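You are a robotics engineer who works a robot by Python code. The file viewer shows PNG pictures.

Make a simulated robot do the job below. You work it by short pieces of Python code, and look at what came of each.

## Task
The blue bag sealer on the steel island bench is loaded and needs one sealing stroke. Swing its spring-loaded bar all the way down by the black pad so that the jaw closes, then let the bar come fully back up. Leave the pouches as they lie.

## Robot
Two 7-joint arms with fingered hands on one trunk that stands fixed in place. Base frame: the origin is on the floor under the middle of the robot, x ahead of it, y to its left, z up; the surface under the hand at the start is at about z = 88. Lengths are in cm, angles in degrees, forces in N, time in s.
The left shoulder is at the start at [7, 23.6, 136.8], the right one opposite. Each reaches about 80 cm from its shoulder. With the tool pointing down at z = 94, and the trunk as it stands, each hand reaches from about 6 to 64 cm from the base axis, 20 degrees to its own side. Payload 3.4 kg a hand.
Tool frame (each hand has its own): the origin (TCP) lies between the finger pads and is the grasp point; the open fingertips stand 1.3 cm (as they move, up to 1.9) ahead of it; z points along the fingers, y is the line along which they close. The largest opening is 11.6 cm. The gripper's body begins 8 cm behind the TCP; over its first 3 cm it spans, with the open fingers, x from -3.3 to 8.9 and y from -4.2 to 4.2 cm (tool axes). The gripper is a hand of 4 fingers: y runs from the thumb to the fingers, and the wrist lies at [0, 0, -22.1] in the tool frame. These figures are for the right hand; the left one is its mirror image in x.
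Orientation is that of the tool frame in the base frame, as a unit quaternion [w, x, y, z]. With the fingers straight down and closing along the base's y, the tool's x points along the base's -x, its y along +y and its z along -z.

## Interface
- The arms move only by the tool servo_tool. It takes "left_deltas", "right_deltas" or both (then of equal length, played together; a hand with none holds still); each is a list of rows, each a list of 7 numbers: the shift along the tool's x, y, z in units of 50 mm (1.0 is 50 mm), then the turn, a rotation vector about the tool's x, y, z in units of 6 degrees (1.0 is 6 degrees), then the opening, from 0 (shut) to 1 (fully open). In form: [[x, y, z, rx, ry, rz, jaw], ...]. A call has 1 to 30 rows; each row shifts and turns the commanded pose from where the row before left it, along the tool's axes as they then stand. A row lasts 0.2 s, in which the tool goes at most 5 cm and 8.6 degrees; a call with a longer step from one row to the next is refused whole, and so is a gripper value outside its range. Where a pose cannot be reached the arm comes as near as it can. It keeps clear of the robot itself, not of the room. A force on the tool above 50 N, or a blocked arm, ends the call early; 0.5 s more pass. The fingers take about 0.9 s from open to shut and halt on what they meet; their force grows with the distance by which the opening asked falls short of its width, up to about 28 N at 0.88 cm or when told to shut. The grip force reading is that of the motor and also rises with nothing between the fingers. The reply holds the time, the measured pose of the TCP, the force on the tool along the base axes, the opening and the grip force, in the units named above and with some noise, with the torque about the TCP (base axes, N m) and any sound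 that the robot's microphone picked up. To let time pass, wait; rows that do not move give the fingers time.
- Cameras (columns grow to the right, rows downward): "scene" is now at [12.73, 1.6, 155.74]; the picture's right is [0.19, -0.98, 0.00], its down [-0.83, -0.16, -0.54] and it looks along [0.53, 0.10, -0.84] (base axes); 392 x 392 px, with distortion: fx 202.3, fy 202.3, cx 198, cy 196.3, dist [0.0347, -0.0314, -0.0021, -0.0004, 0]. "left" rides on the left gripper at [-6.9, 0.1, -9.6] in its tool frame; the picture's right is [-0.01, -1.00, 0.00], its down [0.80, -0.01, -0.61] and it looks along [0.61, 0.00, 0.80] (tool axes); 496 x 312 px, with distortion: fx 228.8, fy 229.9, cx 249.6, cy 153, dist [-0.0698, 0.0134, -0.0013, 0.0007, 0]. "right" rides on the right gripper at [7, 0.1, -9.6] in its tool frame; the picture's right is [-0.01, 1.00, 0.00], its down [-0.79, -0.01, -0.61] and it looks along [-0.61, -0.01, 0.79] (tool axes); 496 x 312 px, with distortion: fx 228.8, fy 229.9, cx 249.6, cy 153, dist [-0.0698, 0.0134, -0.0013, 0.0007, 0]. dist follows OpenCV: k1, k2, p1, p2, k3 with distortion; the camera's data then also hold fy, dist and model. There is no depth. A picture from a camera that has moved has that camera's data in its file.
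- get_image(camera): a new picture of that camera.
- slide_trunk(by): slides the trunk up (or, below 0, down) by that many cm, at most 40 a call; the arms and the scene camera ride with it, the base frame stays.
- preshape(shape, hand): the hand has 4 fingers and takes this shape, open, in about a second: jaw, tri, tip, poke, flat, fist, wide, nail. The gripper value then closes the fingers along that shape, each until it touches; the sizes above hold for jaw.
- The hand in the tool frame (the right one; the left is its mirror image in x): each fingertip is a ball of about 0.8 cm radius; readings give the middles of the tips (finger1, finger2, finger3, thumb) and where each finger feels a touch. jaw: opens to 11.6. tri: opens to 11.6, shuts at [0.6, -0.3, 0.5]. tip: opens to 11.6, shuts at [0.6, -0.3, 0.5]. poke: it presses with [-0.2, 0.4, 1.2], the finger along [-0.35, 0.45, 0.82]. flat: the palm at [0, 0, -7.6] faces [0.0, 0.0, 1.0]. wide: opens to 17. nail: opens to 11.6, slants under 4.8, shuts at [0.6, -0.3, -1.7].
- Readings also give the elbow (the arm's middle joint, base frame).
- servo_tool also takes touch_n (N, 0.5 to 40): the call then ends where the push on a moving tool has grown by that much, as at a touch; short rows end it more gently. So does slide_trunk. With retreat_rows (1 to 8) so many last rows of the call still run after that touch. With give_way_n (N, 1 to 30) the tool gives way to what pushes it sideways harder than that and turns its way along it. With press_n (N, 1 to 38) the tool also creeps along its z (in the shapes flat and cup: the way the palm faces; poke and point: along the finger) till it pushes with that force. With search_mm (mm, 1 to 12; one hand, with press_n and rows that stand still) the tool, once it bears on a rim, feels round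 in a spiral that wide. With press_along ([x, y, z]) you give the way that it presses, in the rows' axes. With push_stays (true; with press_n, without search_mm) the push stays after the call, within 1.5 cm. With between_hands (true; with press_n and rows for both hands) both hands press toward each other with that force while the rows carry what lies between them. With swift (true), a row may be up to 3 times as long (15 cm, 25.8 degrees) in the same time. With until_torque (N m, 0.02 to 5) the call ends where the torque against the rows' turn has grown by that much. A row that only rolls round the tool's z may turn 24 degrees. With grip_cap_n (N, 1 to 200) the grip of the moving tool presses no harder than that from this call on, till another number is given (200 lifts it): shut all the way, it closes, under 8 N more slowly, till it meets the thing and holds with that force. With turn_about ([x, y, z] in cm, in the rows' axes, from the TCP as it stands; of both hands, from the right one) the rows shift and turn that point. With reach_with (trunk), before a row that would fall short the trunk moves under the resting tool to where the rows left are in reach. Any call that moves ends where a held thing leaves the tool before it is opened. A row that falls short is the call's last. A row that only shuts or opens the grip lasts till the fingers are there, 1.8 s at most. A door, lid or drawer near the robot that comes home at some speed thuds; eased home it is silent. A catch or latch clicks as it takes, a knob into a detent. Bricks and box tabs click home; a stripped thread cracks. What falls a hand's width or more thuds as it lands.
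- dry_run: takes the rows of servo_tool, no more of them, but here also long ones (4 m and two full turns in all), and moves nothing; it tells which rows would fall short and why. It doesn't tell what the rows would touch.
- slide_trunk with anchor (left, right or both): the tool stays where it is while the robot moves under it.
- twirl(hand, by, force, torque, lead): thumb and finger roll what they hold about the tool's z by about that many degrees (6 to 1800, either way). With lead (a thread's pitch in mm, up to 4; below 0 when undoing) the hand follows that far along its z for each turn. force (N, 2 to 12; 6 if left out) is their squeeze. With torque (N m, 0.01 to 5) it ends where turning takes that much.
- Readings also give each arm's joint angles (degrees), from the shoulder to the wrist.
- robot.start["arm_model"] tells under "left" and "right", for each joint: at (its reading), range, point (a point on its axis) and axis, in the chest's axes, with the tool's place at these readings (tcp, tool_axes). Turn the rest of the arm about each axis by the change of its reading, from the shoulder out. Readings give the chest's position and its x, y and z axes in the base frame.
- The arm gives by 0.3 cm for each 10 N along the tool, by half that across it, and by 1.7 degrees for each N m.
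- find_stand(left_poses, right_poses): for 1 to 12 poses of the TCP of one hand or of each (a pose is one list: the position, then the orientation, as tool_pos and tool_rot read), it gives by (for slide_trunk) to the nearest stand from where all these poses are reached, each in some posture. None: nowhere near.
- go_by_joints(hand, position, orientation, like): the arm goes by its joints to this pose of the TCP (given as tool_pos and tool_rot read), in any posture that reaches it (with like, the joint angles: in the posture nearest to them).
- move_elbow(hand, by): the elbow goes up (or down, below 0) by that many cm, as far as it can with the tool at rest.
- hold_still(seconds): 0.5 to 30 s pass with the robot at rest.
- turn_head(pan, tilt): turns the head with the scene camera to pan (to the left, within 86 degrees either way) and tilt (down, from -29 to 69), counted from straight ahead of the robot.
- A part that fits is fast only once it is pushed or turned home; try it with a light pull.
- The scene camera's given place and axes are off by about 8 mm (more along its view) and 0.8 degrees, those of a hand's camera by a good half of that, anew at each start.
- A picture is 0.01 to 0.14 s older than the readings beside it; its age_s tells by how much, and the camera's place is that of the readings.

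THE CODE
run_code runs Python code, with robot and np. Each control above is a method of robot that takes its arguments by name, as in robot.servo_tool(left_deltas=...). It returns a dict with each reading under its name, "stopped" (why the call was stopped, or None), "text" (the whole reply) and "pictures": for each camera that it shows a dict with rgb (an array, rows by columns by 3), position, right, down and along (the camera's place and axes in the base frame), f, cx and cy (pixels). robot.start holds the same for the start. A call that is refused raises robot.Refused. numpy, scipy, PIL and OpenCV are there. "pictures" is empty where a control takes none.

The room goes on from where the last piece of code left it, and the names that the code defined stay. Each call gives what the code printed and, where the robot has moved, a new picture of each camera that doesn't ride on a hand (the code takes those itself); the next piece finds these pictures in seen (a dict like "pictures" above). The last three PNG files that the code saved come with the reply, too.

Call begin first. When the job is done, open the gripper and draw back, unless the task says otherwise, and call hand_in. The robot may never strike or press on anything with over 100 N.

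Request:
begin()

```text
The code runs in /workdir/runs/start0.
clock: 0.0
left_tool_pos: [36.62, 30.29, 126.42]
left_tool_rot: [-0.001, 0.0, 1.0, -0.001]
left_ft_force: [0.8, 0.1, -0.6]
left_torque: [0.03, -0.01, 0.02]
left_grip_width: 11.58
left_gripper_force: 0.1
left_shape: jaw
left_fingertips: [[-1.89, 6.65, 0.54], [1.84, 6.58, 0.5], [1.85, -6.59, 0.52], [-1.93, -6.59, 0.48]]
left_joint angles: [-4.3, 120.3, 17.2, 124.0, -58.4, 82.5, -52.3]
left_elbow: [10.81, 46.76, 151.0]
right_tool_pos: [40.75, -4.99, 130.37]
right_tool_rot: [0.0, 0.001, 1.0, 0.0]
right_ft_force: [0.7, 0.7, 0.6]
right_torque: [0.0, 0.0, 0.03]
right_grip_width: 11.61
right_gripper_force: 0.0
right_shape: jaw
right_fingertips: [[1.86, 6.66, 0.51], [-1.95, 6.47, 0.47], [-1.86, -6.62, 0.45], [1.89, -6.62, 0.5]]
right_joint angles: [120.7, 26.4, -96.2, 100.3, -61.7, 92.8, 163.0]
right_elbow: [29.32, -33.3, 149.74]
trunk travel left (down, up): [-87.5, 6.5]
chest position: [0.32, 0.12, 136.88]
chest axes: [[1.0, 0.0, -0.0022], [0.0, 1.0, -0.0009], [0.0022, 0.0009, 1.0]]
head pan, tilt: [11.2, 57.3]
at 0 s; pictures: scene
```

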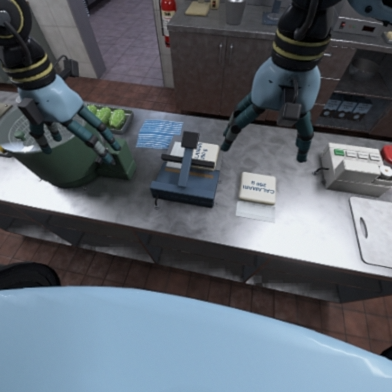

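```python
from PIL import Image
import cv2
def save(p,name,scale=2,crop=None):
    im=Image.fromarray(p['rgb'])
    if crop: im=im.crop(crop)
    im=im.resize((int(im.width*scale),int(im.height*scale)),Image.LANCZOS)
    im.save(name)
print(robot.start.keys())
P={}
for c in ['scene','left','right']:
    r=robot.get_image(camera=c)
    P[c]=r['pictures'][c]
    print({k:v for k,v in P[c].items() if k!='rgb'})
save(P['scene'],'s.png',5,(110,90,300,250))
save(P['left'],'l.png',2)
save(P['right'],'r.png',2)
```

```text
dict_keys(['stopped', 'text', 'clock', 'left_tool_pos', 'left_tool_rot', 'left_ft_force', 'left_torque', 'left_grip_width', 'left_gripper_force', 'left_shape', 'left_fingertips', 'left_joint angles', 'left_elbow', 'right_tool_pos', 'right_tool_rot', 'right_ft_force', 'right_torque', 'right_grip_width', 'right_gripper_force', 'right_shape', 'right_fingertips', 'right_joint angles', 'right_elbow', 'trunk travel left (down, up)', 'chest position', 'chest axes', 'head pan, tilt', 'pictures', 'arm_model'])
{'position': array([ 12.73,   1.6 , 155.74]), 'right': array([ 1.937e-01, -9.811e-01,  4.000e-04]), 'down': array([-0.8272, -0.1636, -0.5375]), 'along': array([ 0.5274,  0.1038, -0.8432]), 'f': 202.3, 'cx': 198.0, 'cy': 196.3, 'fy': 202.3, 'dist': array([ 0.0347, -0.0314, -0.0021, -0.0004,  0.    ]), 'model': 'radial', 'age_s': 0.091}
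{'position': array([ 43.45,  30.25, 135.96]), 'right': array([ 0.0094, -1.    ,  0.0021]), 'down': array([-0.7942, -0.0062,  0.6076]), 'along': array([-0.6076, -0.0073, -0.7943]), 'f': 228.8, 'cx': 249.6, 'cy': 153.0, 'fy': 229.9, 'dist': array([-0.0698,  0.0134, -0.0013,  0.0007,  0.    ]), 'model': 'radial', 'age_s': 0.094}
{'position': array([ 33.81,  -4.84, 139.99]), 'right': array([ 0.0089,  1.    , -0.0013]), 'down': array([ 0.7956, -0.0064,  0.6058]), 'along': array([ 0.6058, -0.0064, -0.7956]), 'f': 228.8, 'cx': 249.6, 'cy': 153.0, 'fy': 229.9, 'dist': array([-0.0698,  0.0134, -0.0013,  0.0007,  0.    ]), 'model': 'radial', 'age_s': 0.076}
at 0 s; pictures: s.png, l.png, r.png
```

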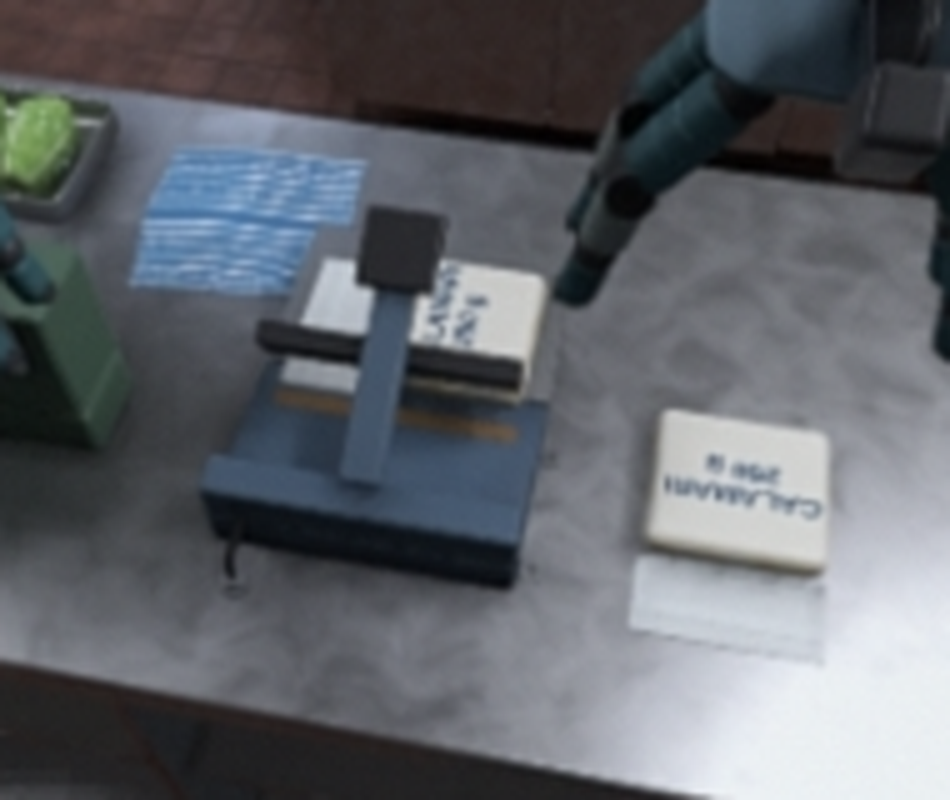

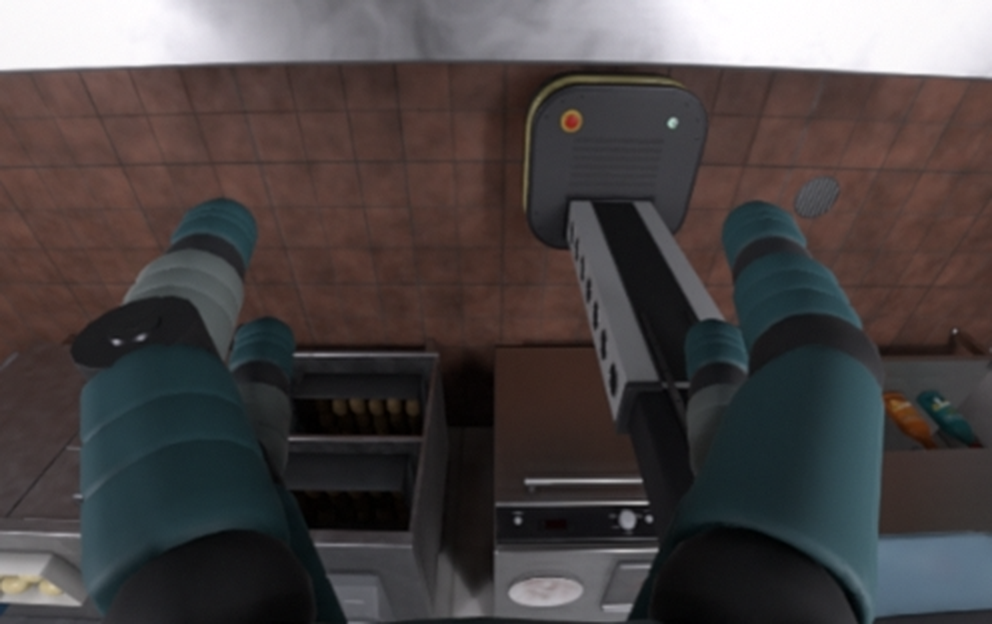

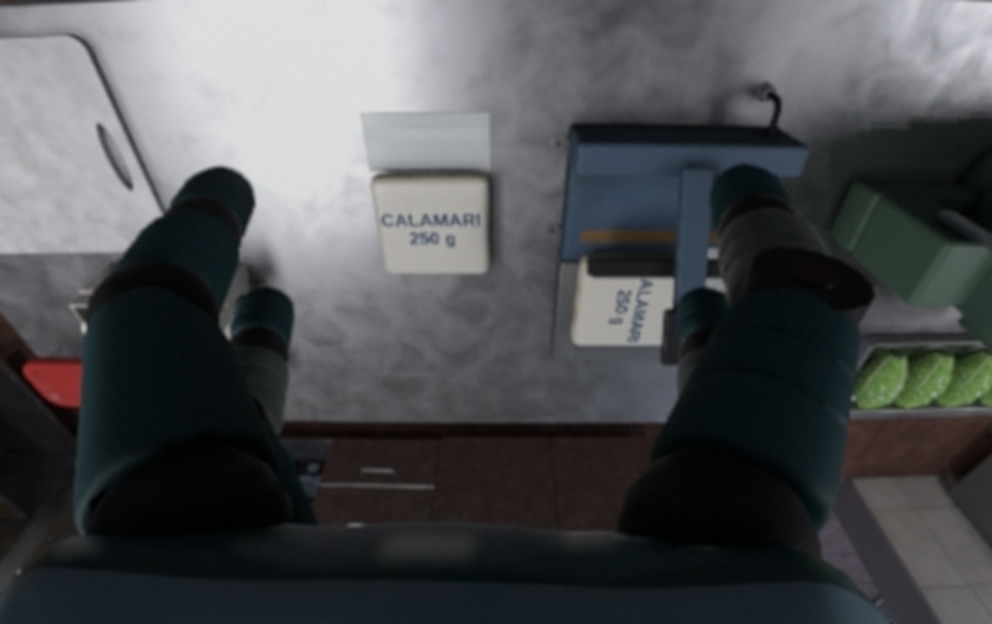

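```python
from scipy.spatial.transform import Rotation as Rot
np.set_printoptions(precision=2,suppress=True)
def ray(p,u,v):
    K=np.array([[p['f'],0,p['cx']],[0,p['fy'],p['cy']],[0,0,1]])
    x=cv2.undistortPoints(np.array([[[u,v]]],float),K,np.array(p['dist']))[0,0]
    d=p['right']*x[0]+p['down']*x[1]+p['along']
    return np.array(p['position']),d/np.linalg.norm(d)
def onz(p,u,v,z):
    o,d=ray(p,u,v); return o+d*(z-o[2])/d[2]
def tri(*obs):
    A=np.zeros((3,3));b=np.zeros(3);rs=[]
    for p,u,v in obs:
        o,d=ray(p,u,v);M=np.eye(3)-np.outer(d,d);A+=M;b+=M@o;rs.append((o,M))
    X=np.linalg.solve(A,b)
    return X,[round(float(np.linalg.norm(M@(X-o))),2) for o,M in rs]
def proj(p,X):
    K=np.array([[p['f'],0,p['cx']],[0,p['fy'],p['cy']],[0,0,1]])
    X=np.atleast_2d(X)-p['position']
    C=np.stack([X@p['right'],X@p['down'],X@p['along']],1)
    return cv2.projectPoints(C,np.zeros(3),np.zeros(3),K,np.array(p['dist']))[0][:,0]
S=P['scene'];R0=P['right']
def s5(x,y): return (S,110+x/5-.5,90+y/5-.5)
def r2(x,y): return (R0,x/2-.5,y/2-.5)
print('pouch corners',tri(s5(662,410),r2(488,274)),tri(s5(830,432),r2(386,274)))
print('flap',tri(s5(628,630),r2(490,113)),tri(s5(822,660),r2(362,113)))
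print('pad',tri(s5(447,213),r2(662,364)),tri(s5(435,292),r2(665,310)))
print('bar right end',tri(s5(520,362),r2(588,275)))
print('hinge arm',tri(s5(378,484),r2(683,170)))
print('base',tri(s5(548,403),r2(560,262)),tri(s5(519,545),r2(578,143)))
print('strip',tri(s5(516,434),r2(581,236)))
for uv in [(402,250),(360,482)]:
  for z in [95,100,105,110]: print(uv,onz(*s5(*uv),z))
print(robot.start['arm_model']['right'])
```

```text
pouch corners (array([60.36, -5.57, 99.99]), [0.9, 0.9]) (array([ 55.94, -14.84, 105.95]), [0.4, 0.4])
flap (array([45.31, -5.27, 95.23]), [0.71, 0.71]) (array([ 44.14, -16.72,  98.28]), [0.41, 0.41])
pad (array([ 66.76,  11.57, 108.13]), [1.26, 1.26]) (array([ 60.79,  11.08, 106.82]), [1.19, 1.19])
bar right end (array([ 58.73,   4.41, 103.74]), [1.38, 1.38])
hinge arm (array([ 49.48,  12.45, 100.4 ]), [1.15, 1.15])
base (array([60.29,  2.29, 98.47]), [1.2, 1.2]) (array([ 46.64,   2.53, 100.89]), [0.97, 0.97])
strip (array([57.28,  4.22, 98.19]), [1.12, 1.12])
(402, 250) [78.55 18.13 95.  ]
(402, 250) [ 73.13  16.77 100.  ]
(402, 250) [ 67.71  15.41 105.  ]
(402, 250) [ 62.3   14.05 110.  ]
(360, 482) [53.99 15.91 95.  ]
(360, 482) [ 50.6   14.73 100.  ]
(360, 482) [ 47.2   13.55 105.  ]
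(360, 482) [ 43.8   12.38 110.  ]
{'at': [120.74, 26.44, -96.2, 100.27, -61.71, 92.83, 163.03], 'range': [[-66.0, 170.0], [-23.0, 147.0], [-147.0, 147.0], [2.0, 144.0], [-164.0, 164.0], [-115.0, 115.0], [-172.0, 172.0]], 'point': [[6.69, -17.04, 0.01], [6.69, -23.73, 0.0], [13.0, -27.39, 3.77], [28.96, -33.37, 12.95], [34.18, -24.89, 14.81], [40.19, -5.18, 15.86], [40.21, -5.17, 10.36]], 'axis': [[0.0, -1.0, -0.0009], [0.5131, 0.0008, -0.8583], [0.7686, -0.4456, 0.4591], [-0.4688, 0.0959, 0.8781], [0.2913, 0.9553, 0.0512], [-0.9565, 0.2918, -0.0029], [0.0033, 0.0009, -1.0]], 'slides': [False, False, False, False, False, False, False], 'tcp': [40.27, -5.16, -6.28], 'tool_axes': [[-1.0, 0.0, -0.0033], [0.0, 1.0, 0.0009], [0.0033, 0.0009, -1.0]]}
at 0 s; pictures: none, as the robot has not moved
```

```python
def q2R(q): return Rot.from_quat([q[1],q[2],q[3],q[0]])
def R2q(R):
    q=R.as_quat(); return [q[3],q[0],q[1],q[2]]
last=robot.start
def pose(h='right',r=None):
    r=r or last
    return np.array(r[h+'_tool_pos'],float),q2R(r[h+'_tool_rot'])
def rows_to(p0,R0_,p1,R1,jaw,step=3.0,astep=6.0):
    p1=np.array(p1,float)
    dr=(R0_.inv()*R1).as_rotvec()
    n=int(max(1,np.ceil(np.linalg.norm(p1-p0)/step),np.ceil(np.degrees(np.linalg.norm(dr))/astep)))
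    rows=[];Rc=R0_
    for i in range(n):
        d=Rc.inv().apply((p1-p0)/n)/5
        rows.append([*map(float,d),*map(float,np.degrees(dr)/n/6),jaw])
        Rc=Rc*Rot.from_rotvec(dr/n)
    return rows
def brief(r,h='right'):
    print('t',r['clock'],'stop',r['stopped'],'pos',r[h+'_tool_pos'],'rot',r[h+'_tool_rot'],'F',r[h+'_ft_force'],'T',r[h+'_torque'],'w',r[h+'_grip_width'],'elbow',r[h+'_elbow'],'J',r[h+'_joint angles'])
def move(p1,R1=None,jaw=1.0,h='right',step=3.0,astep=6.0,dry=False,**kw):
    global last
    p0,R0_=pose(h)
    if R1 is None:R1=R0_
    rows=rows_to(p0,R0_,p1,R1,jaw,step,astep)
    if dry:
        r=robot.dry_run(**{h+'_deltas':rows});print(r['text']);return r
    last=robot.servo_tool(**{h+'_deltas':rows},**kw);brief(last,h);return last
DOWN=q2R([0,0,1,0])
def Rz(a):return Rot.from_euler('z',a,degrees=True)
def Ry(a):return Rot.from_euler('y',a,degrees=True)
def Rx(a):return Rot.from_euler('x',a,degrees=True)
def pic(c): return robot.get_image(camera=c)['pictures'][c]
move([54,-10,122],Rz(90)*DOWN,dry=True)
```

```text
every row is in reach
right fingertips at the last pose, as now bent (base frame): [[47.4, -12.0, 121.6], [47.3, -8.2, 121.6], [60.5, -8.1, 121.6], [60.6, -11.9, 121.6]]
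at 0 s; pictures: scene
```

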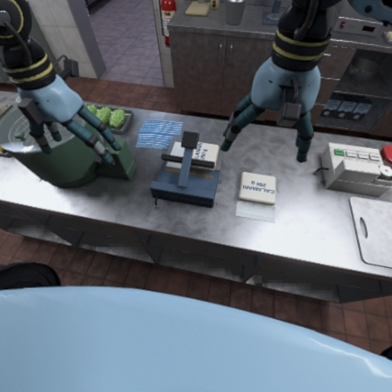

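```python
move([54,-10,122],Rz(90)*DOWN)
A=pic('right');save(A,'a.png',2.5)
print({k:v for k,v in A.items() if k!='rgb'})
```

```text
t 4.7 stop None pos [54.04, -10.02, 122.05] rot [0.0, -0.707, 0.708, -0.002] F [-0.2, 0.1, 0.0] T [0.0, 0.0, 0.01] w 11.61 elbow [32.56, -32.17, 142.5] J [102.9, 23.9, -95.5, 75.9, -78.8, 92.6, 51.7]
{'position': array([ 53.89, -16.9 , 131.57]), 'right': array([-1.  ,  0.01, -0.  ]), 'down': array([0.01, 0.8 , 0.61]), 'along': array([ 0.01,  0.61, -0.8 ]), 'f': 228.8, 'cx': 249.6, 'cy': 153.0, 'fy': 229.9, 'dist': array([-0.07,  0.01, -0.  ,  0.  ,  0.  ]), 'model': 'radial', 'age_s': 0.091}
at 5 s; pictures: scene, a.png
```

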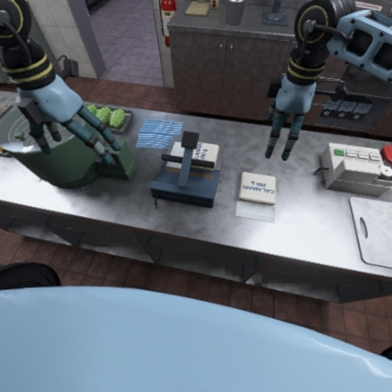

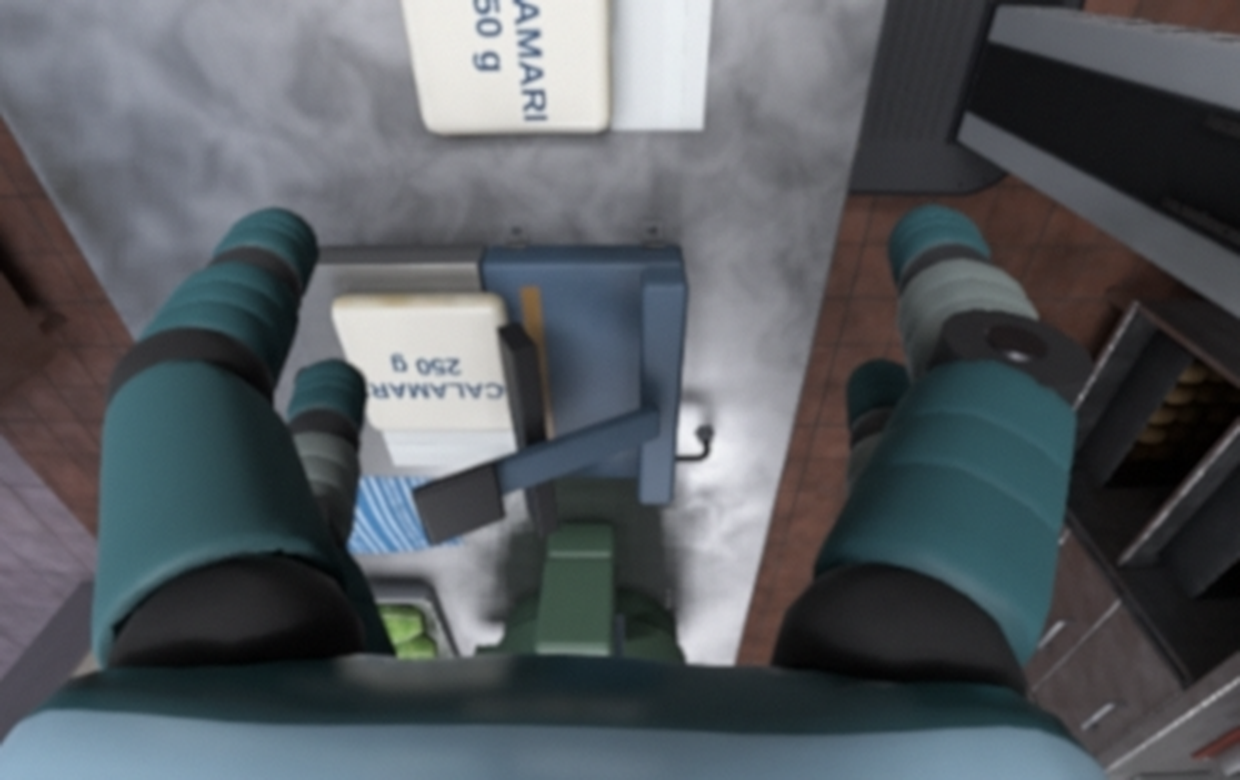

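```python
save(A,'a.png',6,(120,85,300,235))
move([58,-4,118],Rz(90)*DOWN)
B=pic('right');save(B,'b.png',2.5)
S=pic('scene');save(S,'s.png',8,(135,115,240,220))
```

```text
t 5.9 stop None pos [58.06, -3.93, 118.14] rot [-0.002, -0.706, 0.708, 0.0] F [0.4, 1.1, 0.0] T [-0.01, -0.01, 0.01] w 11.61 elbow [34.18, -23.89, 140.09] J [97.5, 6.2, -96.7, 52.1, -80.6, 89.9, 45.5]
at 6 s; pictures: scene, a.png, b.png, s.png
```

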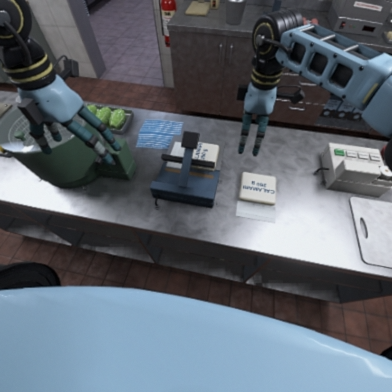

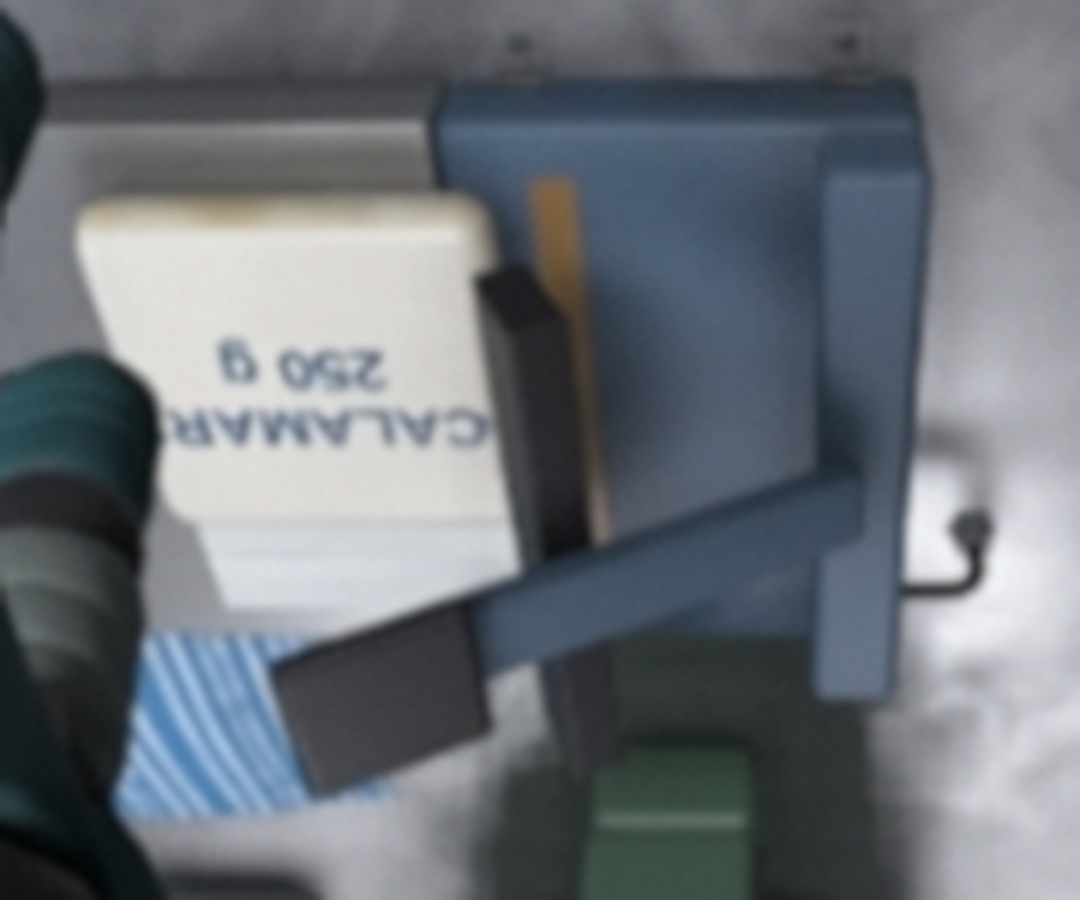

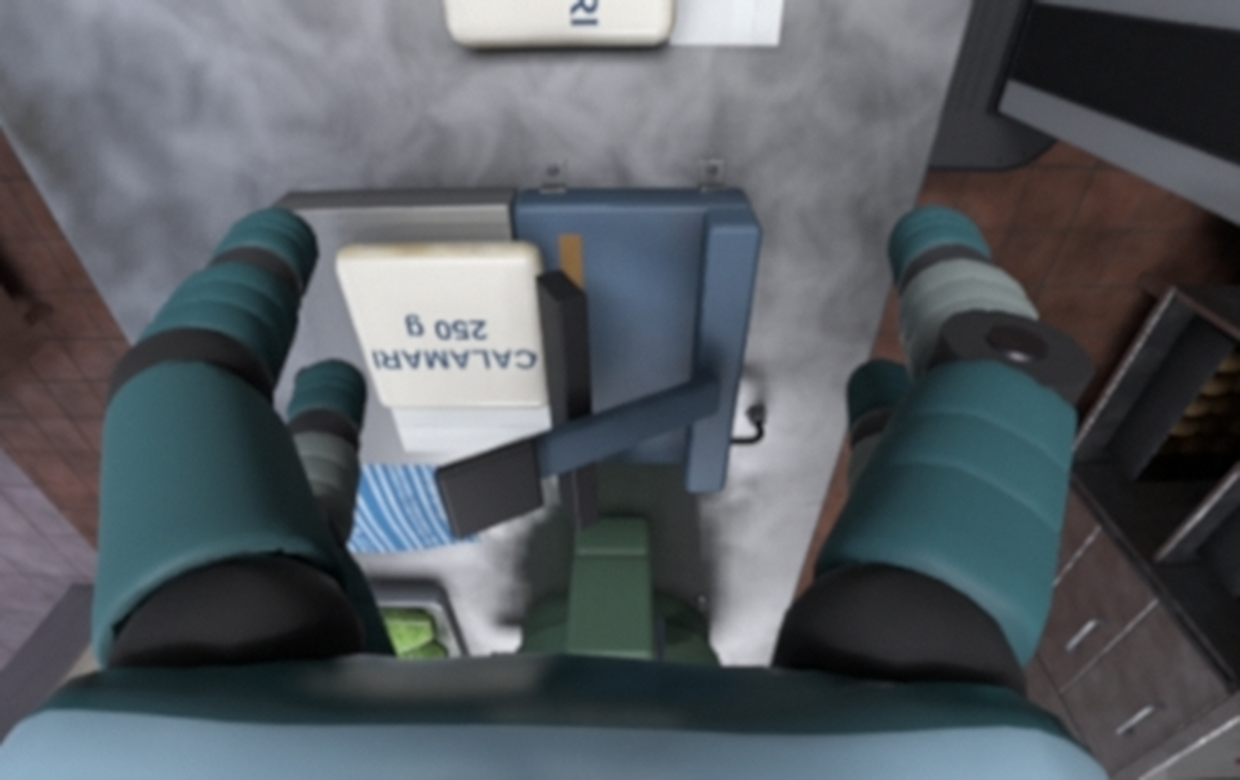

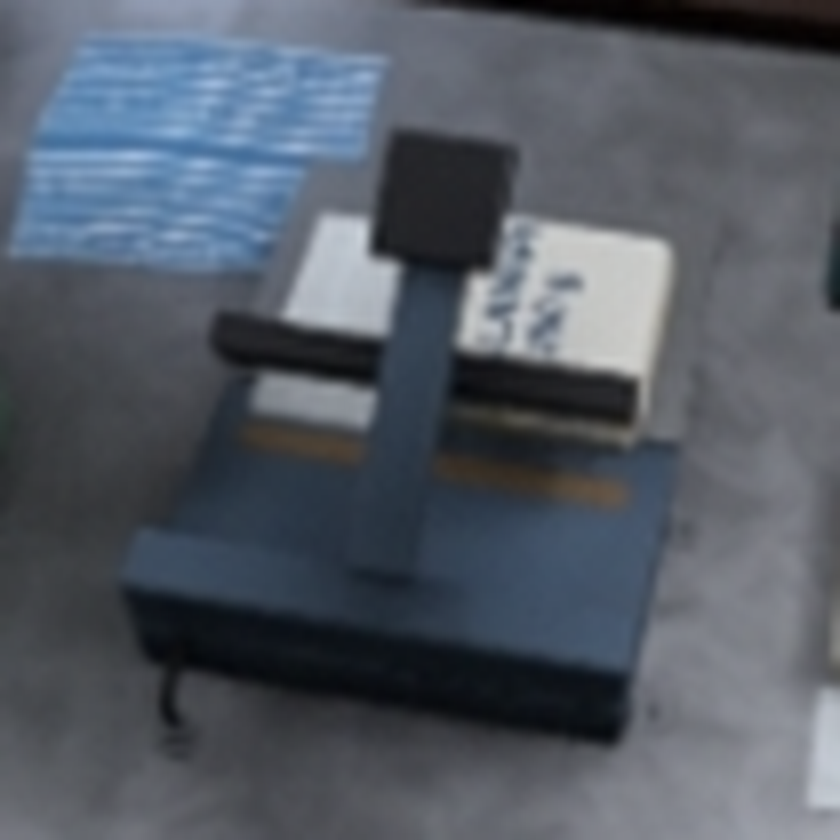

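```python
def a6(x,y): return (A,120+x/6-.5,85+y/6-.5)
def s8(x,y): return (S,135+x/8-.5,115+y/8-.5)
def b25(x,y): return (B,x/2.5-.5,y/2.5-.5)
pts={
'pad far right':[a6(275,674),s8(518,143),b25(440,474)],
'pad near right':[a6(470,603),s8(497,268),b25(533,440)],
'pad near left':[a6(490,728),s8(372,255),b25(543,503)],
'pad far left':[a6(316,798),s8(392,130),b25(458,540)],
'arm end right':[a6(858,480),s8(414,578),b25(717,385)],
'arm end left':[a6(860,540),s8(350,570),b25(717,412)],
'strip right':[a6(552,178),s8(628,495),b25(570,236)],
'base far right top':[a6(440,125),s8(680,445),b25(517,207)],
'ridge near right':[a6(925,178),s8(632,675),b25(760,226)],
'ridge near left':[a6(890,698),s8(122,578),b25(723,491)],
'jaw right top far':[a6(500,330),s8(640,378),b25(553,303)],
'pouch far right':[a6(80,235),s8(672,242),b25(338,260)],
'screw':[a6(520,45),s8(686,530),b25(553,171)],
'screw2':[a6(846,42),s8(654,712),b25(712,168)],
}
for k,v in pts.items(): print(k,tri(*v),tri(v[0],v[1])[0],tri(v[0],v[2])[0])
save(B,'b.png',6,(125,60,320,230))
```

```text
pad far right (array([ 68.51,  11.8 , 106.63]), [0.65, 1.2, 0.55]) [ 68.74  11.96 106.74] [ 68.71  12.65 105.17]
pad near right (array([ 63.57,  11.66, 104.06]), [0.72, 1.16, 0.44]) [ 63.68  11.8  104.18] [ 64.    13.98 100.96]
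pad near left (array([ 63.71,  17.45, 103.71]), [0.56, 1.05, 0.49]) [ 63.92  17.62 103.79] [ 63.46  17.34 103.24]
pad far left (array([ 68.69,  17.65, 106.38]), [0.63, 1.06, 0.44]) [ 68.93  17.78 106.44] [ 68.69  18.18 105.44]
arm end right (array([51.92, 13.07, 96.93]), [0.61, 0.85, 0.25]) [52.02 13.19 96.92] [51.45 14.3  94.83]
arm end left (array([51.76, 15.85, 96.78]), [0.56, 1.01, 0.46]) [51.9  16.06 96.81] [51.42 15.96 96.  ]
strip right (array([61.88,  4.49, 92.13]), [0.73, 1.21, 0.48]) [62.1   4.73 92.03] [61.87  4.97 89.88]
base far right top (array([65.12,  2.36, 92.56]), [0.72, 1.26, 0.54]) [65.39  2.63 92.42] [65.15  2.51 90.81]
ridge near right (array([50.04,  2.72, 95.17]), [0.47, 0.94, 0.47]) [50.16  2.97 95.11] [49.82  2.34 94.99]
ridge near left (array([50.2 , 26.14, 95.11]), [0.65, 1.21, 0.57]) [50.41 26.4  95.15] [49.89 25.71 94.8 ]
jaw right top far (array([ 62.2 ,   4.76, 100.33]), [0.63, 0.97, 0.35]) [ 62.41   4.93 100.24] [62.31  5.56 98.24]
pouch far right (array([76.85,  4.86, 94.52]), [0.66, 1.23, 0.57]) [77.1   5.09 94.54] [76.79  4.75 93.67]
screw (array([63.08,  1.36, 88.61]), [0.68, 1.21, 0.53]) [63.3   1.64 88.48] [62.99  1.3  87.17]
screw2 (array([52.24,  1.35, 88.53]), [0.61, 1.17, 0.56]) [52.38  1.64 88.42] [51.94  0.99 87.96]
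at 6 s; pictures: b.png
```

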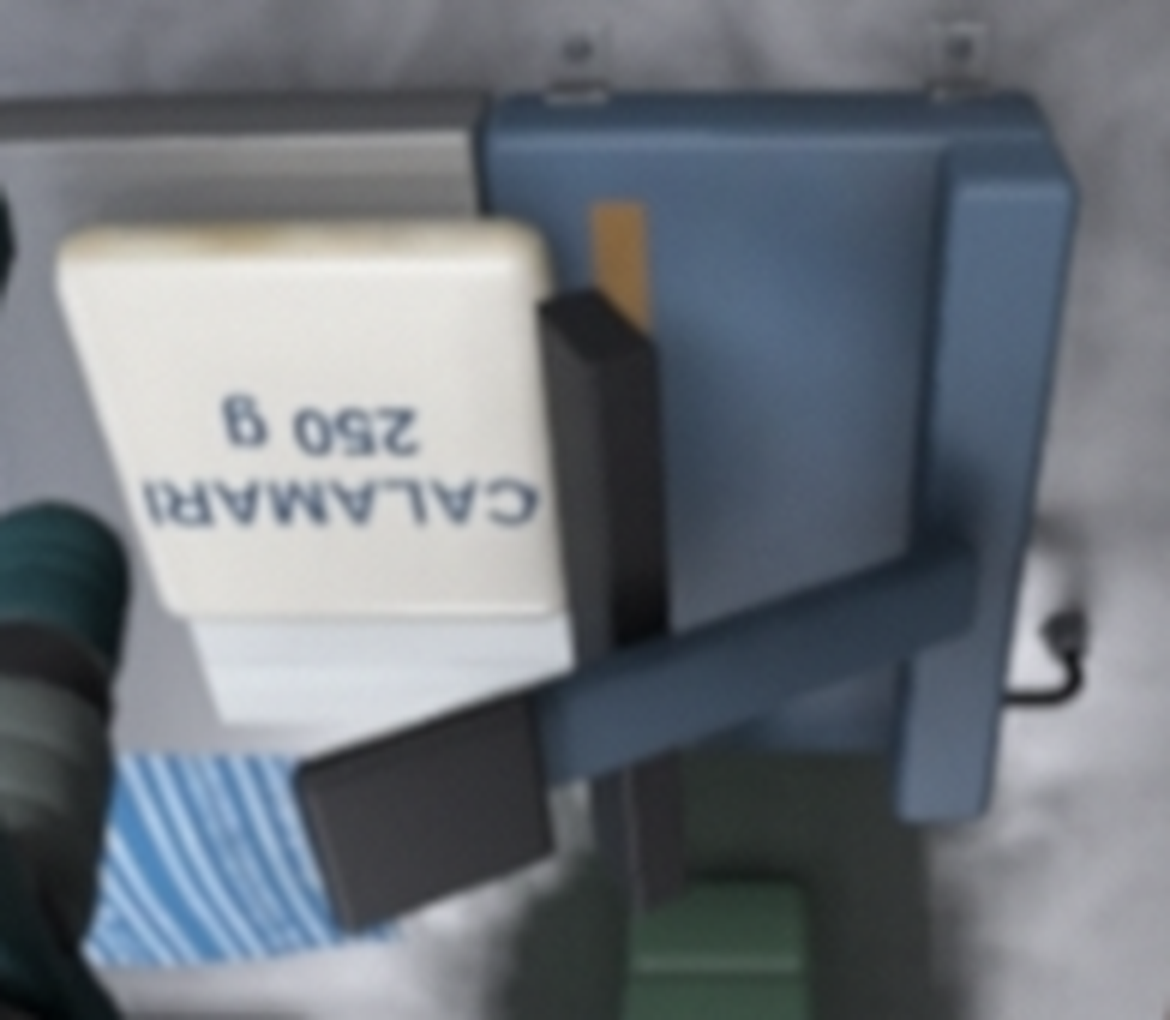

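```python
for tilt in [15,25,30]:
    Rt=Ry(-tilt)*DOWN
    print(tilt,Rt.apply([0,0,1]))
    ps=[[62,14.6,113,*R2q(Rt)],[66,14.6,106,*R2q(Rt)],[70,14.6,96,*R2q(Rt)]]
    for h in ['left','right']:
        try: print(h,robot.find_stand(**{h+'_poses':ps})['text'])
        except Exception as e: print(h,e)
# green machine
print(tri(b25(581,555),(S,128,178)),tri(b25(650,555),(S,127,179)))
save(S,'s.png',5,(0,70,200,220))
```

```text
15 [ 0.26  0.   -0.97]
left by: None
right by: None
25 [ 0.42  0.   -0.91]
left by: -20.0
right by: None
30 [ 0.5   0.   -0.87]
left by: -10.0
right by: None
(array([62.05, 43.4 , 86.13]), [2.31, 2.31]) (array([55.64, 38.88, 91.48]), [0.21, 0.21])
at 6 s; pictures: scene, s.png
```

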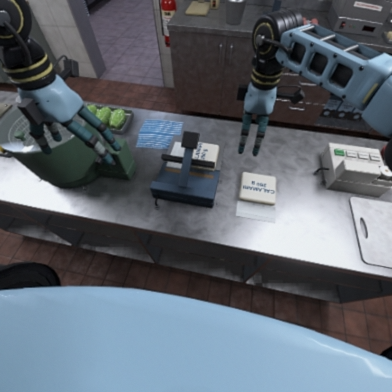

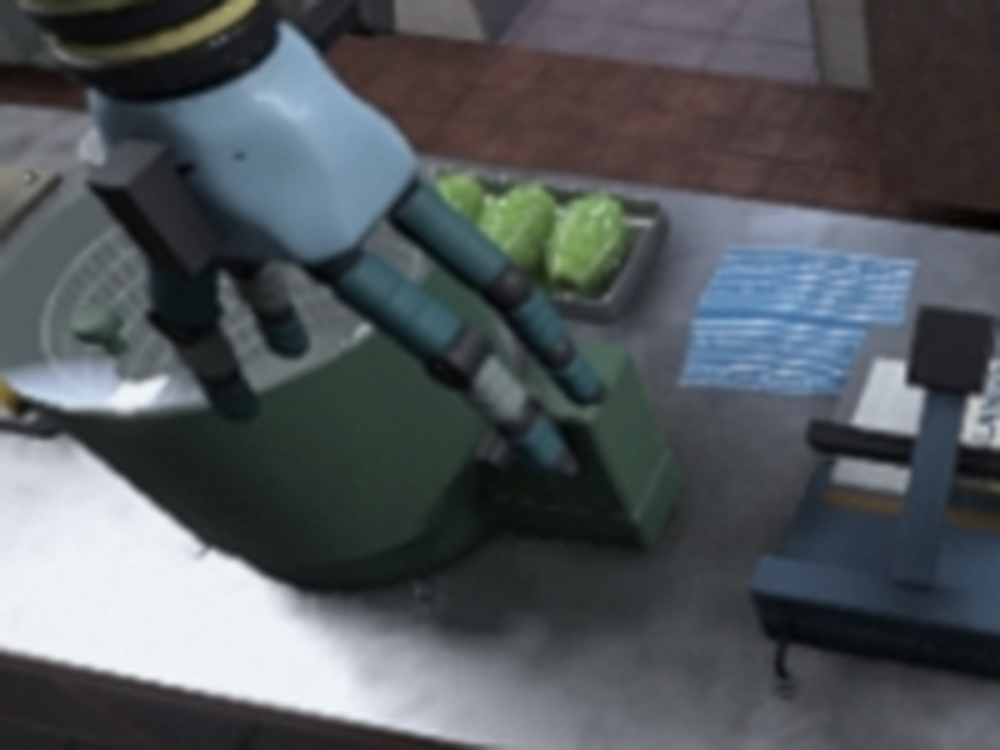

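```python
move([54,-14,122],Rz(90)*DOWN)
RT=Ry(-30)*DOWN
move([56,15,126],RT,h='left',dry=True)
```

```text
t 7.3 stop None pos [54.03, -14.17, 121.68] rot [-0.003, 0.709, -0.705, -0.004] F [0.4, -0.8, 0.3] T [0.0, 0.0, -0.01] w 11.61 elbow [31.47, -35.12, 142.42] J [103.6, 30.6, -97.1, 79.3, -78.3, 91.6, 47.8]
every row is in reach
left fingertips at the last pose, as now bent (base frame): [[57.8, 21.7, 126.6], [54.5, 21.7, 124.7], [54.5, 8.5, 124.7], [57.8, 8.5, 126.6]]
at 7 s; pictures: scene
```

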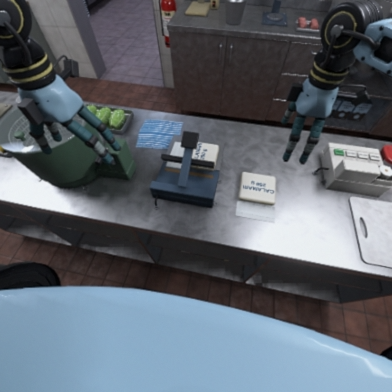

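```python
move([56,15,126],RT,h='left')
L1=pic('left');save(L1,'l.png',2.5)
print(last['text'])
```

```text
t 10.5 stop None pos [55.9, 15.22, 126.12] rot [0.258, 0.0, 0.966, 0.001] F [-0.3, -0.6, -0.7] T [-0.01, 0.01, 0.02] w 11.58 elbow [24.96, 37.8, 151.68] J [-46.2, 143.9, 53.0, 106.2, -86.6, 59.6, -24.4]
clock: 10.5
left_tool_pos: [55.9, 15.22, 126.12]
left_tool_rot: [0.258, 0.0, 0.966, 0.001]
left_ft_force: [-0.3, -0.6, -0.7]
left_torque: [-0.01, 0.01, 0.02]
left_grip_width: 11.58
left_gripper_force: 0.1
left_shape: jaw
left_fingertips: [[-1.89, 6.65, 0.54], [1.84, 6.58, 0.5], [1.85, -6.59, 0.52], [-1.93, -6.59, 0.48]]
left_joint angles: [-46.2, 143.9, 53.0, 106.2, -86.6, 59.6, -24.4]
left_elbow: [24.96, 37.8, 151.68]
right_tool_pos: [54.0, -14.18, 121.71]
right_tool_rot: [-0.002, 0.709, -0.705, -0.004]
right_ft_force: [0.5, -0.4, -0.3]
right_torque: [0.0, -0.04, -0.01]
right_grip_width: 11.61
right_gripper_force: 0.1
right_shape: jaw
right_fingertips: [[1.86, 6.66, 0.51], [-1.95, 6.47, 0.47], [-1.86, -6.62, 0.45], [1.89, -6.62, 0.5]]
right_joint angles: [103.7, 30.6, -97.1, 79.5, -78.2, 91.8, 47.9]
right_elbow: [31.47, -35.12, 142.42]
left joints allow a turn about the tool's z of: [140.0, -190.0]
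trunk travel left (down, up): [-87.5, 6.5]
chest position: [0.37, 0.06, 136.89]
chest axes: [[1.0, 0.0, -0.0031], [0.0, 1.0, -0.0002], [0.0031, 0.0002, 1.0]]
head pan, tilt: [11.2, 57.3]
at 10 s; pictures: scene, l.png
```

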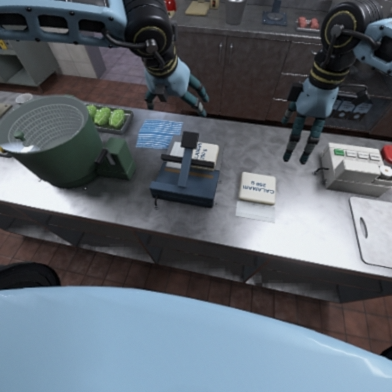

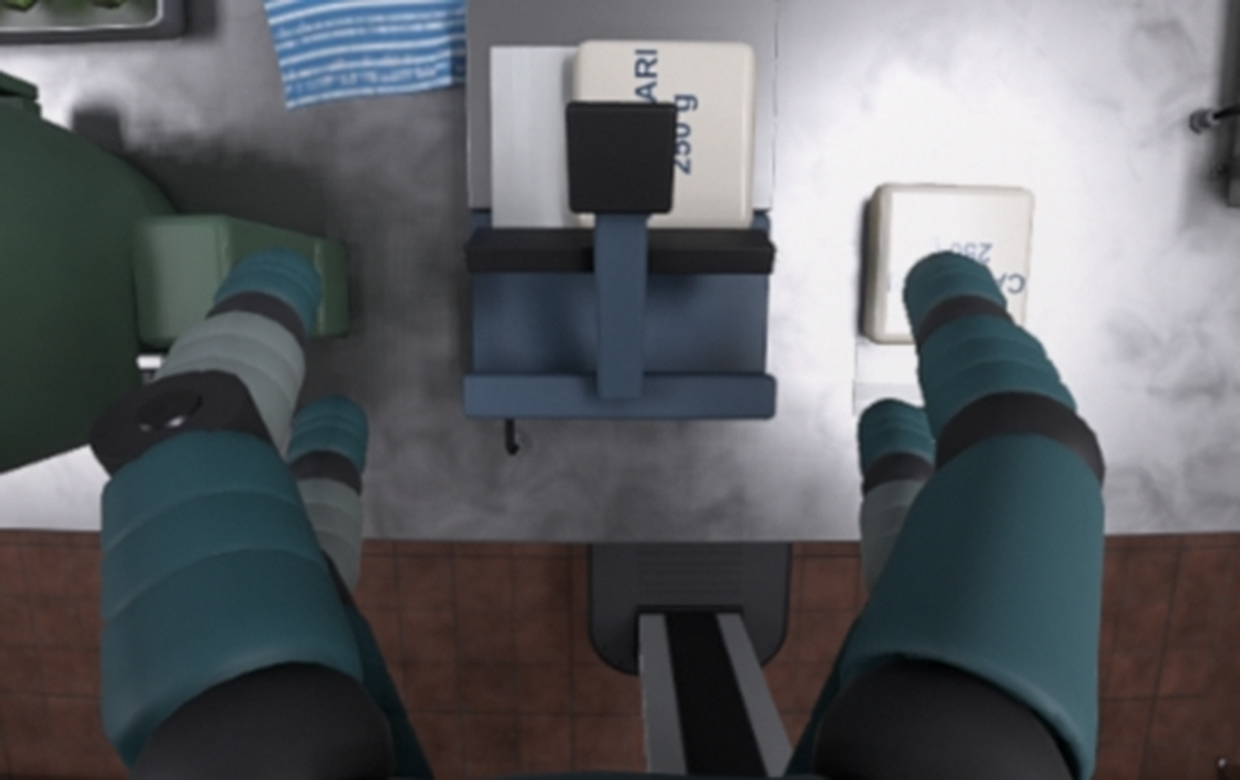

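```python
def l25(x,y): return (L1,x/2.5-.5,y/2.5-.5)
ex={'pad far right':(677,103),'pad near right':(672,212),'pad near left':(570,211),'pad far left':(566,102),'arm end right':(642,397),'arm end left':(599,397),'ridge near right':(775,417),'ridge near left':(464,416),'pouch far right':(755,43)}
for k,v in ex.items(): print(k,tri(pts[k][0],pts[k][2],l25(*v)))
last=robot.slide_trunk(by=-10);brief(last,'left');brief(last,'right')
```

```text
pad far right (array([ 68.47,  12.38, 105.41]), [0.13, 0.11, 0.22])
pad near right (array([ 63.31,  12.34, 102.64]), [0.16, 0.3, 0.44])
pad near left (array([ 63.47,  18.49, 102.24]), [0.32, 0.2, 0.51])
pad far left (array([ 68.64,  18.45, 105.2 ]), [0.21, 0.18, 0.31])
arm end right (array([51.21, 13.84, 95.45]), [0.35, 0.32, 0.62])
arm end left (array([50.99, 17.06, 94.81]), [0.36, 0.17, 0.52])
ridge near right (array([49.25,  3.17, 93.31]), [0.38, 0.21, 0.54])
ridge near left (array([49.23, 27.95, 92.91]), [0.47, 0.18, 0.65])
pouch far right (array([77.39,  5.36, 92.48]), [0.08, 0.15, 0.17])
t 12.3 stop None pos [55.69, 15.26, 116.16] rot [0.258, 0.0, 0.966, 0.001] F [-0.2, 0.4, -0.9] T [-0.01, 0.02, -0.04] w 11.58 elbow [25.1, 37.96, 141.58] J [-46.8, 143.4, 53.9, 106.3, -87.1, 60.3, -24.4]
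t 12.3 stop None pos [53.9, -14.1, 111.8] rot [-0.002, 0.709, -0.705, -0.004] F [0.2, -0.8, 1.3] T [0.01, 0.01, 0.0] w 11.61 elbow [31.46, -35.2, 132.42] J [103.5, 30.6, -96.9, 79.4, -78.4, 91.9, 47.9]
at 12 s; pictures: scene
```

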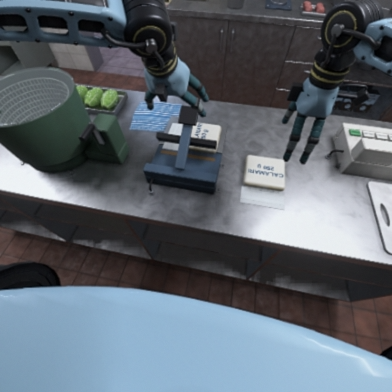

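```python
last=robot.slide_trunk(by=-5,anchor='both');brief(last,'left');brief(last,'right')
last=robot.servo_tool(left_deltas=[[0,0,0,0,0,0,0]]*2);brief(last,'left');print(last['left_fingertips'],last['left_gripper_force'])
RV=Rx(35)*Rz(90)*DOWN
print(RV.apply([0,0,1]))
move([61,-8,100],RV,dry=True)
save(pic('left'),'l.png',2)
```

```text
t 13.8 stop None pos [55.89, 15.14, 116.16] rot [0.258, 0.0, 0.966, 0.001] F [0.2, 0.6, -0.3] T [0.0, 0.01, -0.01] w 11.58 elbow [24.35, 37.99, 137.94] J [-43.4, 143.7, 57.1, 102.6, -81.1, 65.2, -29.6]
t 13.8 stop None pos [53.91, -14.07, 111.75] rot [-0.002, 0.709, -0.705, -0.004] F [-0.1, 0.8, -0.4] T [-0.04, 0.02, 0.01] w 11.61 elbow [31.29, -34.39, 129.39] J [107.7, 29.0, -94.8, 75.9, -75.7, 97.2, 46.8]
t 18.7 stop None pos [55.89, 15.15, 116.11] rot [0.258, 0.0, 0.966, 0.001] F [0.5, -0.2, 0.4] T [0.0, -0.05, -0.01] w 0.0 elbow [24.35, 37.99, 137.94] J [-43.4, 143.7, 57.1, 102.6, -81.1, 65.2, -29.5]
[[-1.87, 0.67, 0.37], [1.92, 0.51, 0.35], [1.9, -0.54, 0.31], [-1.83, -0.24, 0.28]] 27.9
[ 0.    0.57 -0.82]
every row is in reach
right fingertips at the last pose, as now bent (base frame): [[54.4, -9.3, 98.5], [54.4, -6.2, 100.7], [67.6, -6.2, 100.7], [67.6, -9.3, 98.5]]
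at 19 s; pictures: scene, l.png
```

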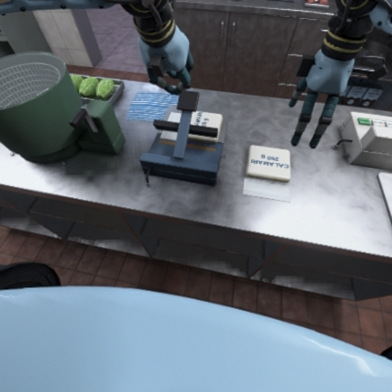

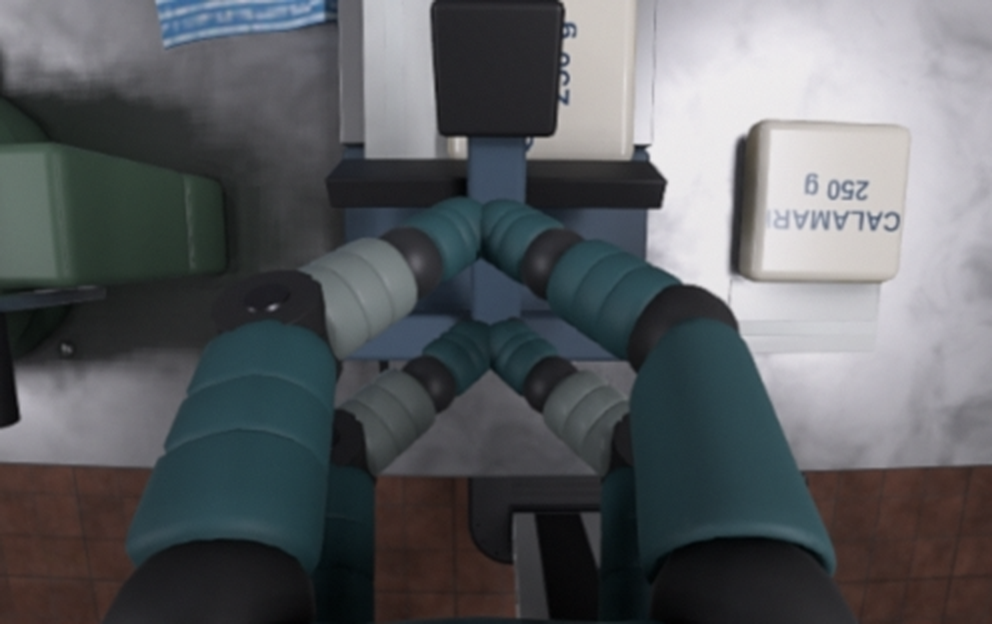

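```python
move([61,-8,100],RV)
V0=pic('right');save(V0,'r.png',2.5)
print({k:v for k,v in V0.items() if k!='rgb'})
```

```text
t 21.2 stop None pos [61.1, -8.07, 99.88] rot [0.212, -0.674, 0.676, 0.209] F [-0.4, -0.3, 0.2] T [0.02, 0.01, -0.06] w 11.61 elbow [32.71, -32.86, 119.52] J [83.4, 25.8, -84.7, 55.2, -65.0, 72.4, 23.8]
{'position': array([ 61.  , -19.29, 103.83]), 'right': array([-1.  ,  0.01,  0.  ]), 'down': array([0.01, 0.31, 0.95]), 'along': array([ 0.01,  0.95, -0.31]), 'f': 228.8, 'cx': 249.6, 'cy': 153.0, 'fy': 229.9, 'dist': array([-0.07,  0.01, -0.  ,  0.  ,  0.  ]), 'model': 'radial', 'age_s': 0.066}
at 21 s; pictures: scene, r.png
```

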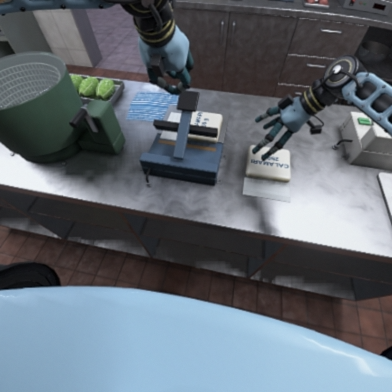

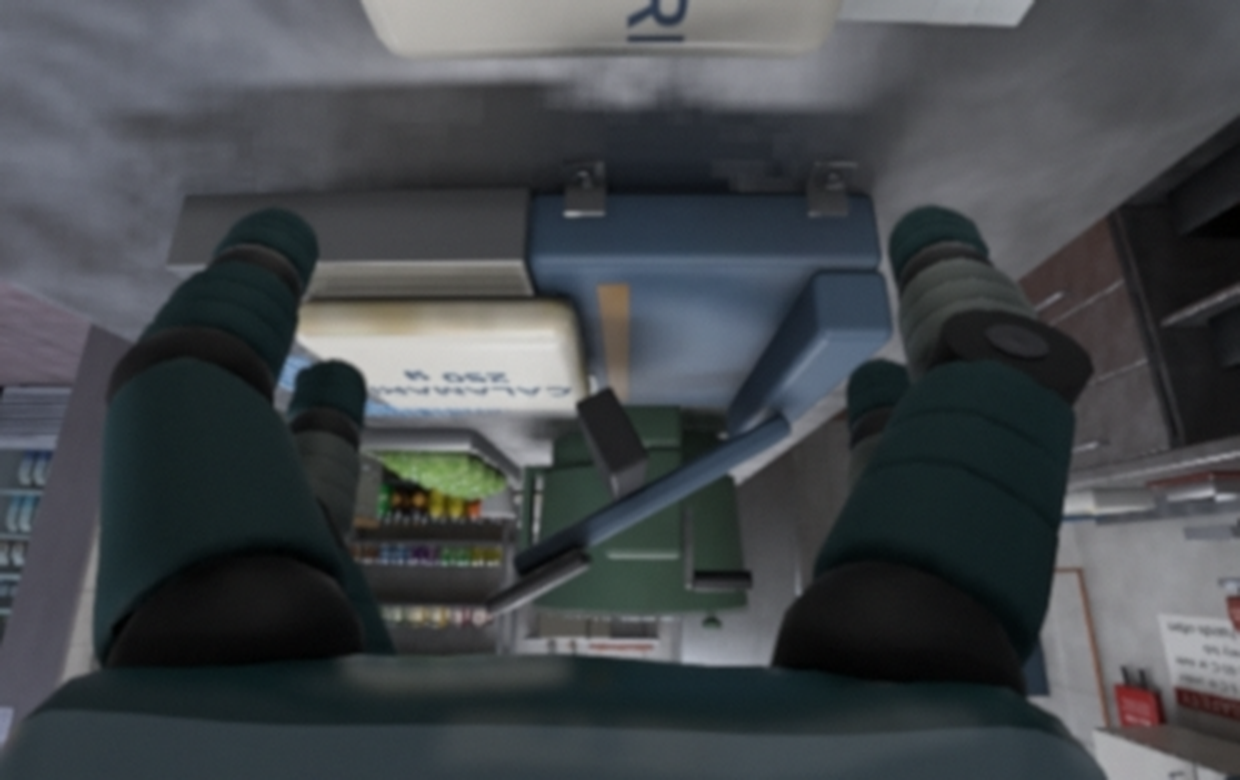

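```python
def side(p,name,sc=5):
    im=Image.fromarray(p['rgb']).crop((150,70,370,290)).resize((220*sc,220*sc),Image.LANCZOS).rotate(180)
    im=Image.fromarray((255*(np.array(im)/255.)**0.7).astype(np.uint8)); im.save(name)
def sv(p,x,y,sc=5): return (p,370-x/sc-.5,290-y/sc-.5)
def ony(o3,y):
    o,d=ray(*o3); return o+d*(y-o[1])/d[1]
side(V0,'r.png')
def v25(x,y): return (V0,x/2.5-.5,y/2.5-.5)
print('pad far top',ony(v25(495,616),12.4),'pad near top',ony(v25(590,565),12.4))
print('arm end',ony(v25(790,432),13.8),ony(v25(782,417),13.8),'arm tip',ony(v25(515,555),13.8))
print('jaw bottom',ony(v25(578,404),5.4),ony(v25(610,388),5.4),'strip',ony(v25(598,285),5.4),ony(v25(629,285),5.4))
print('ridge',ony(v25(820,335),3.1),ony(v25(892,335),3.1))
```

```text
pad far top [ 68.1   12.4  106.22] pad near top [ 63.14  12.4  103.63]
arm end [51.46 13.8  96.15] [51.86 13.8  95.23] arm tip [ 67.46  13.8  103.09]
jaw bottom [63.31  5.4  96.75] [61.87  5.4  96.01] strip [62.48  5.4  90.83] [60.98  5.4  90.84]
ridge [52.87  3.1  94.44] [49.75  3.1  94.45]
at 21 s; pictures: r.png
```

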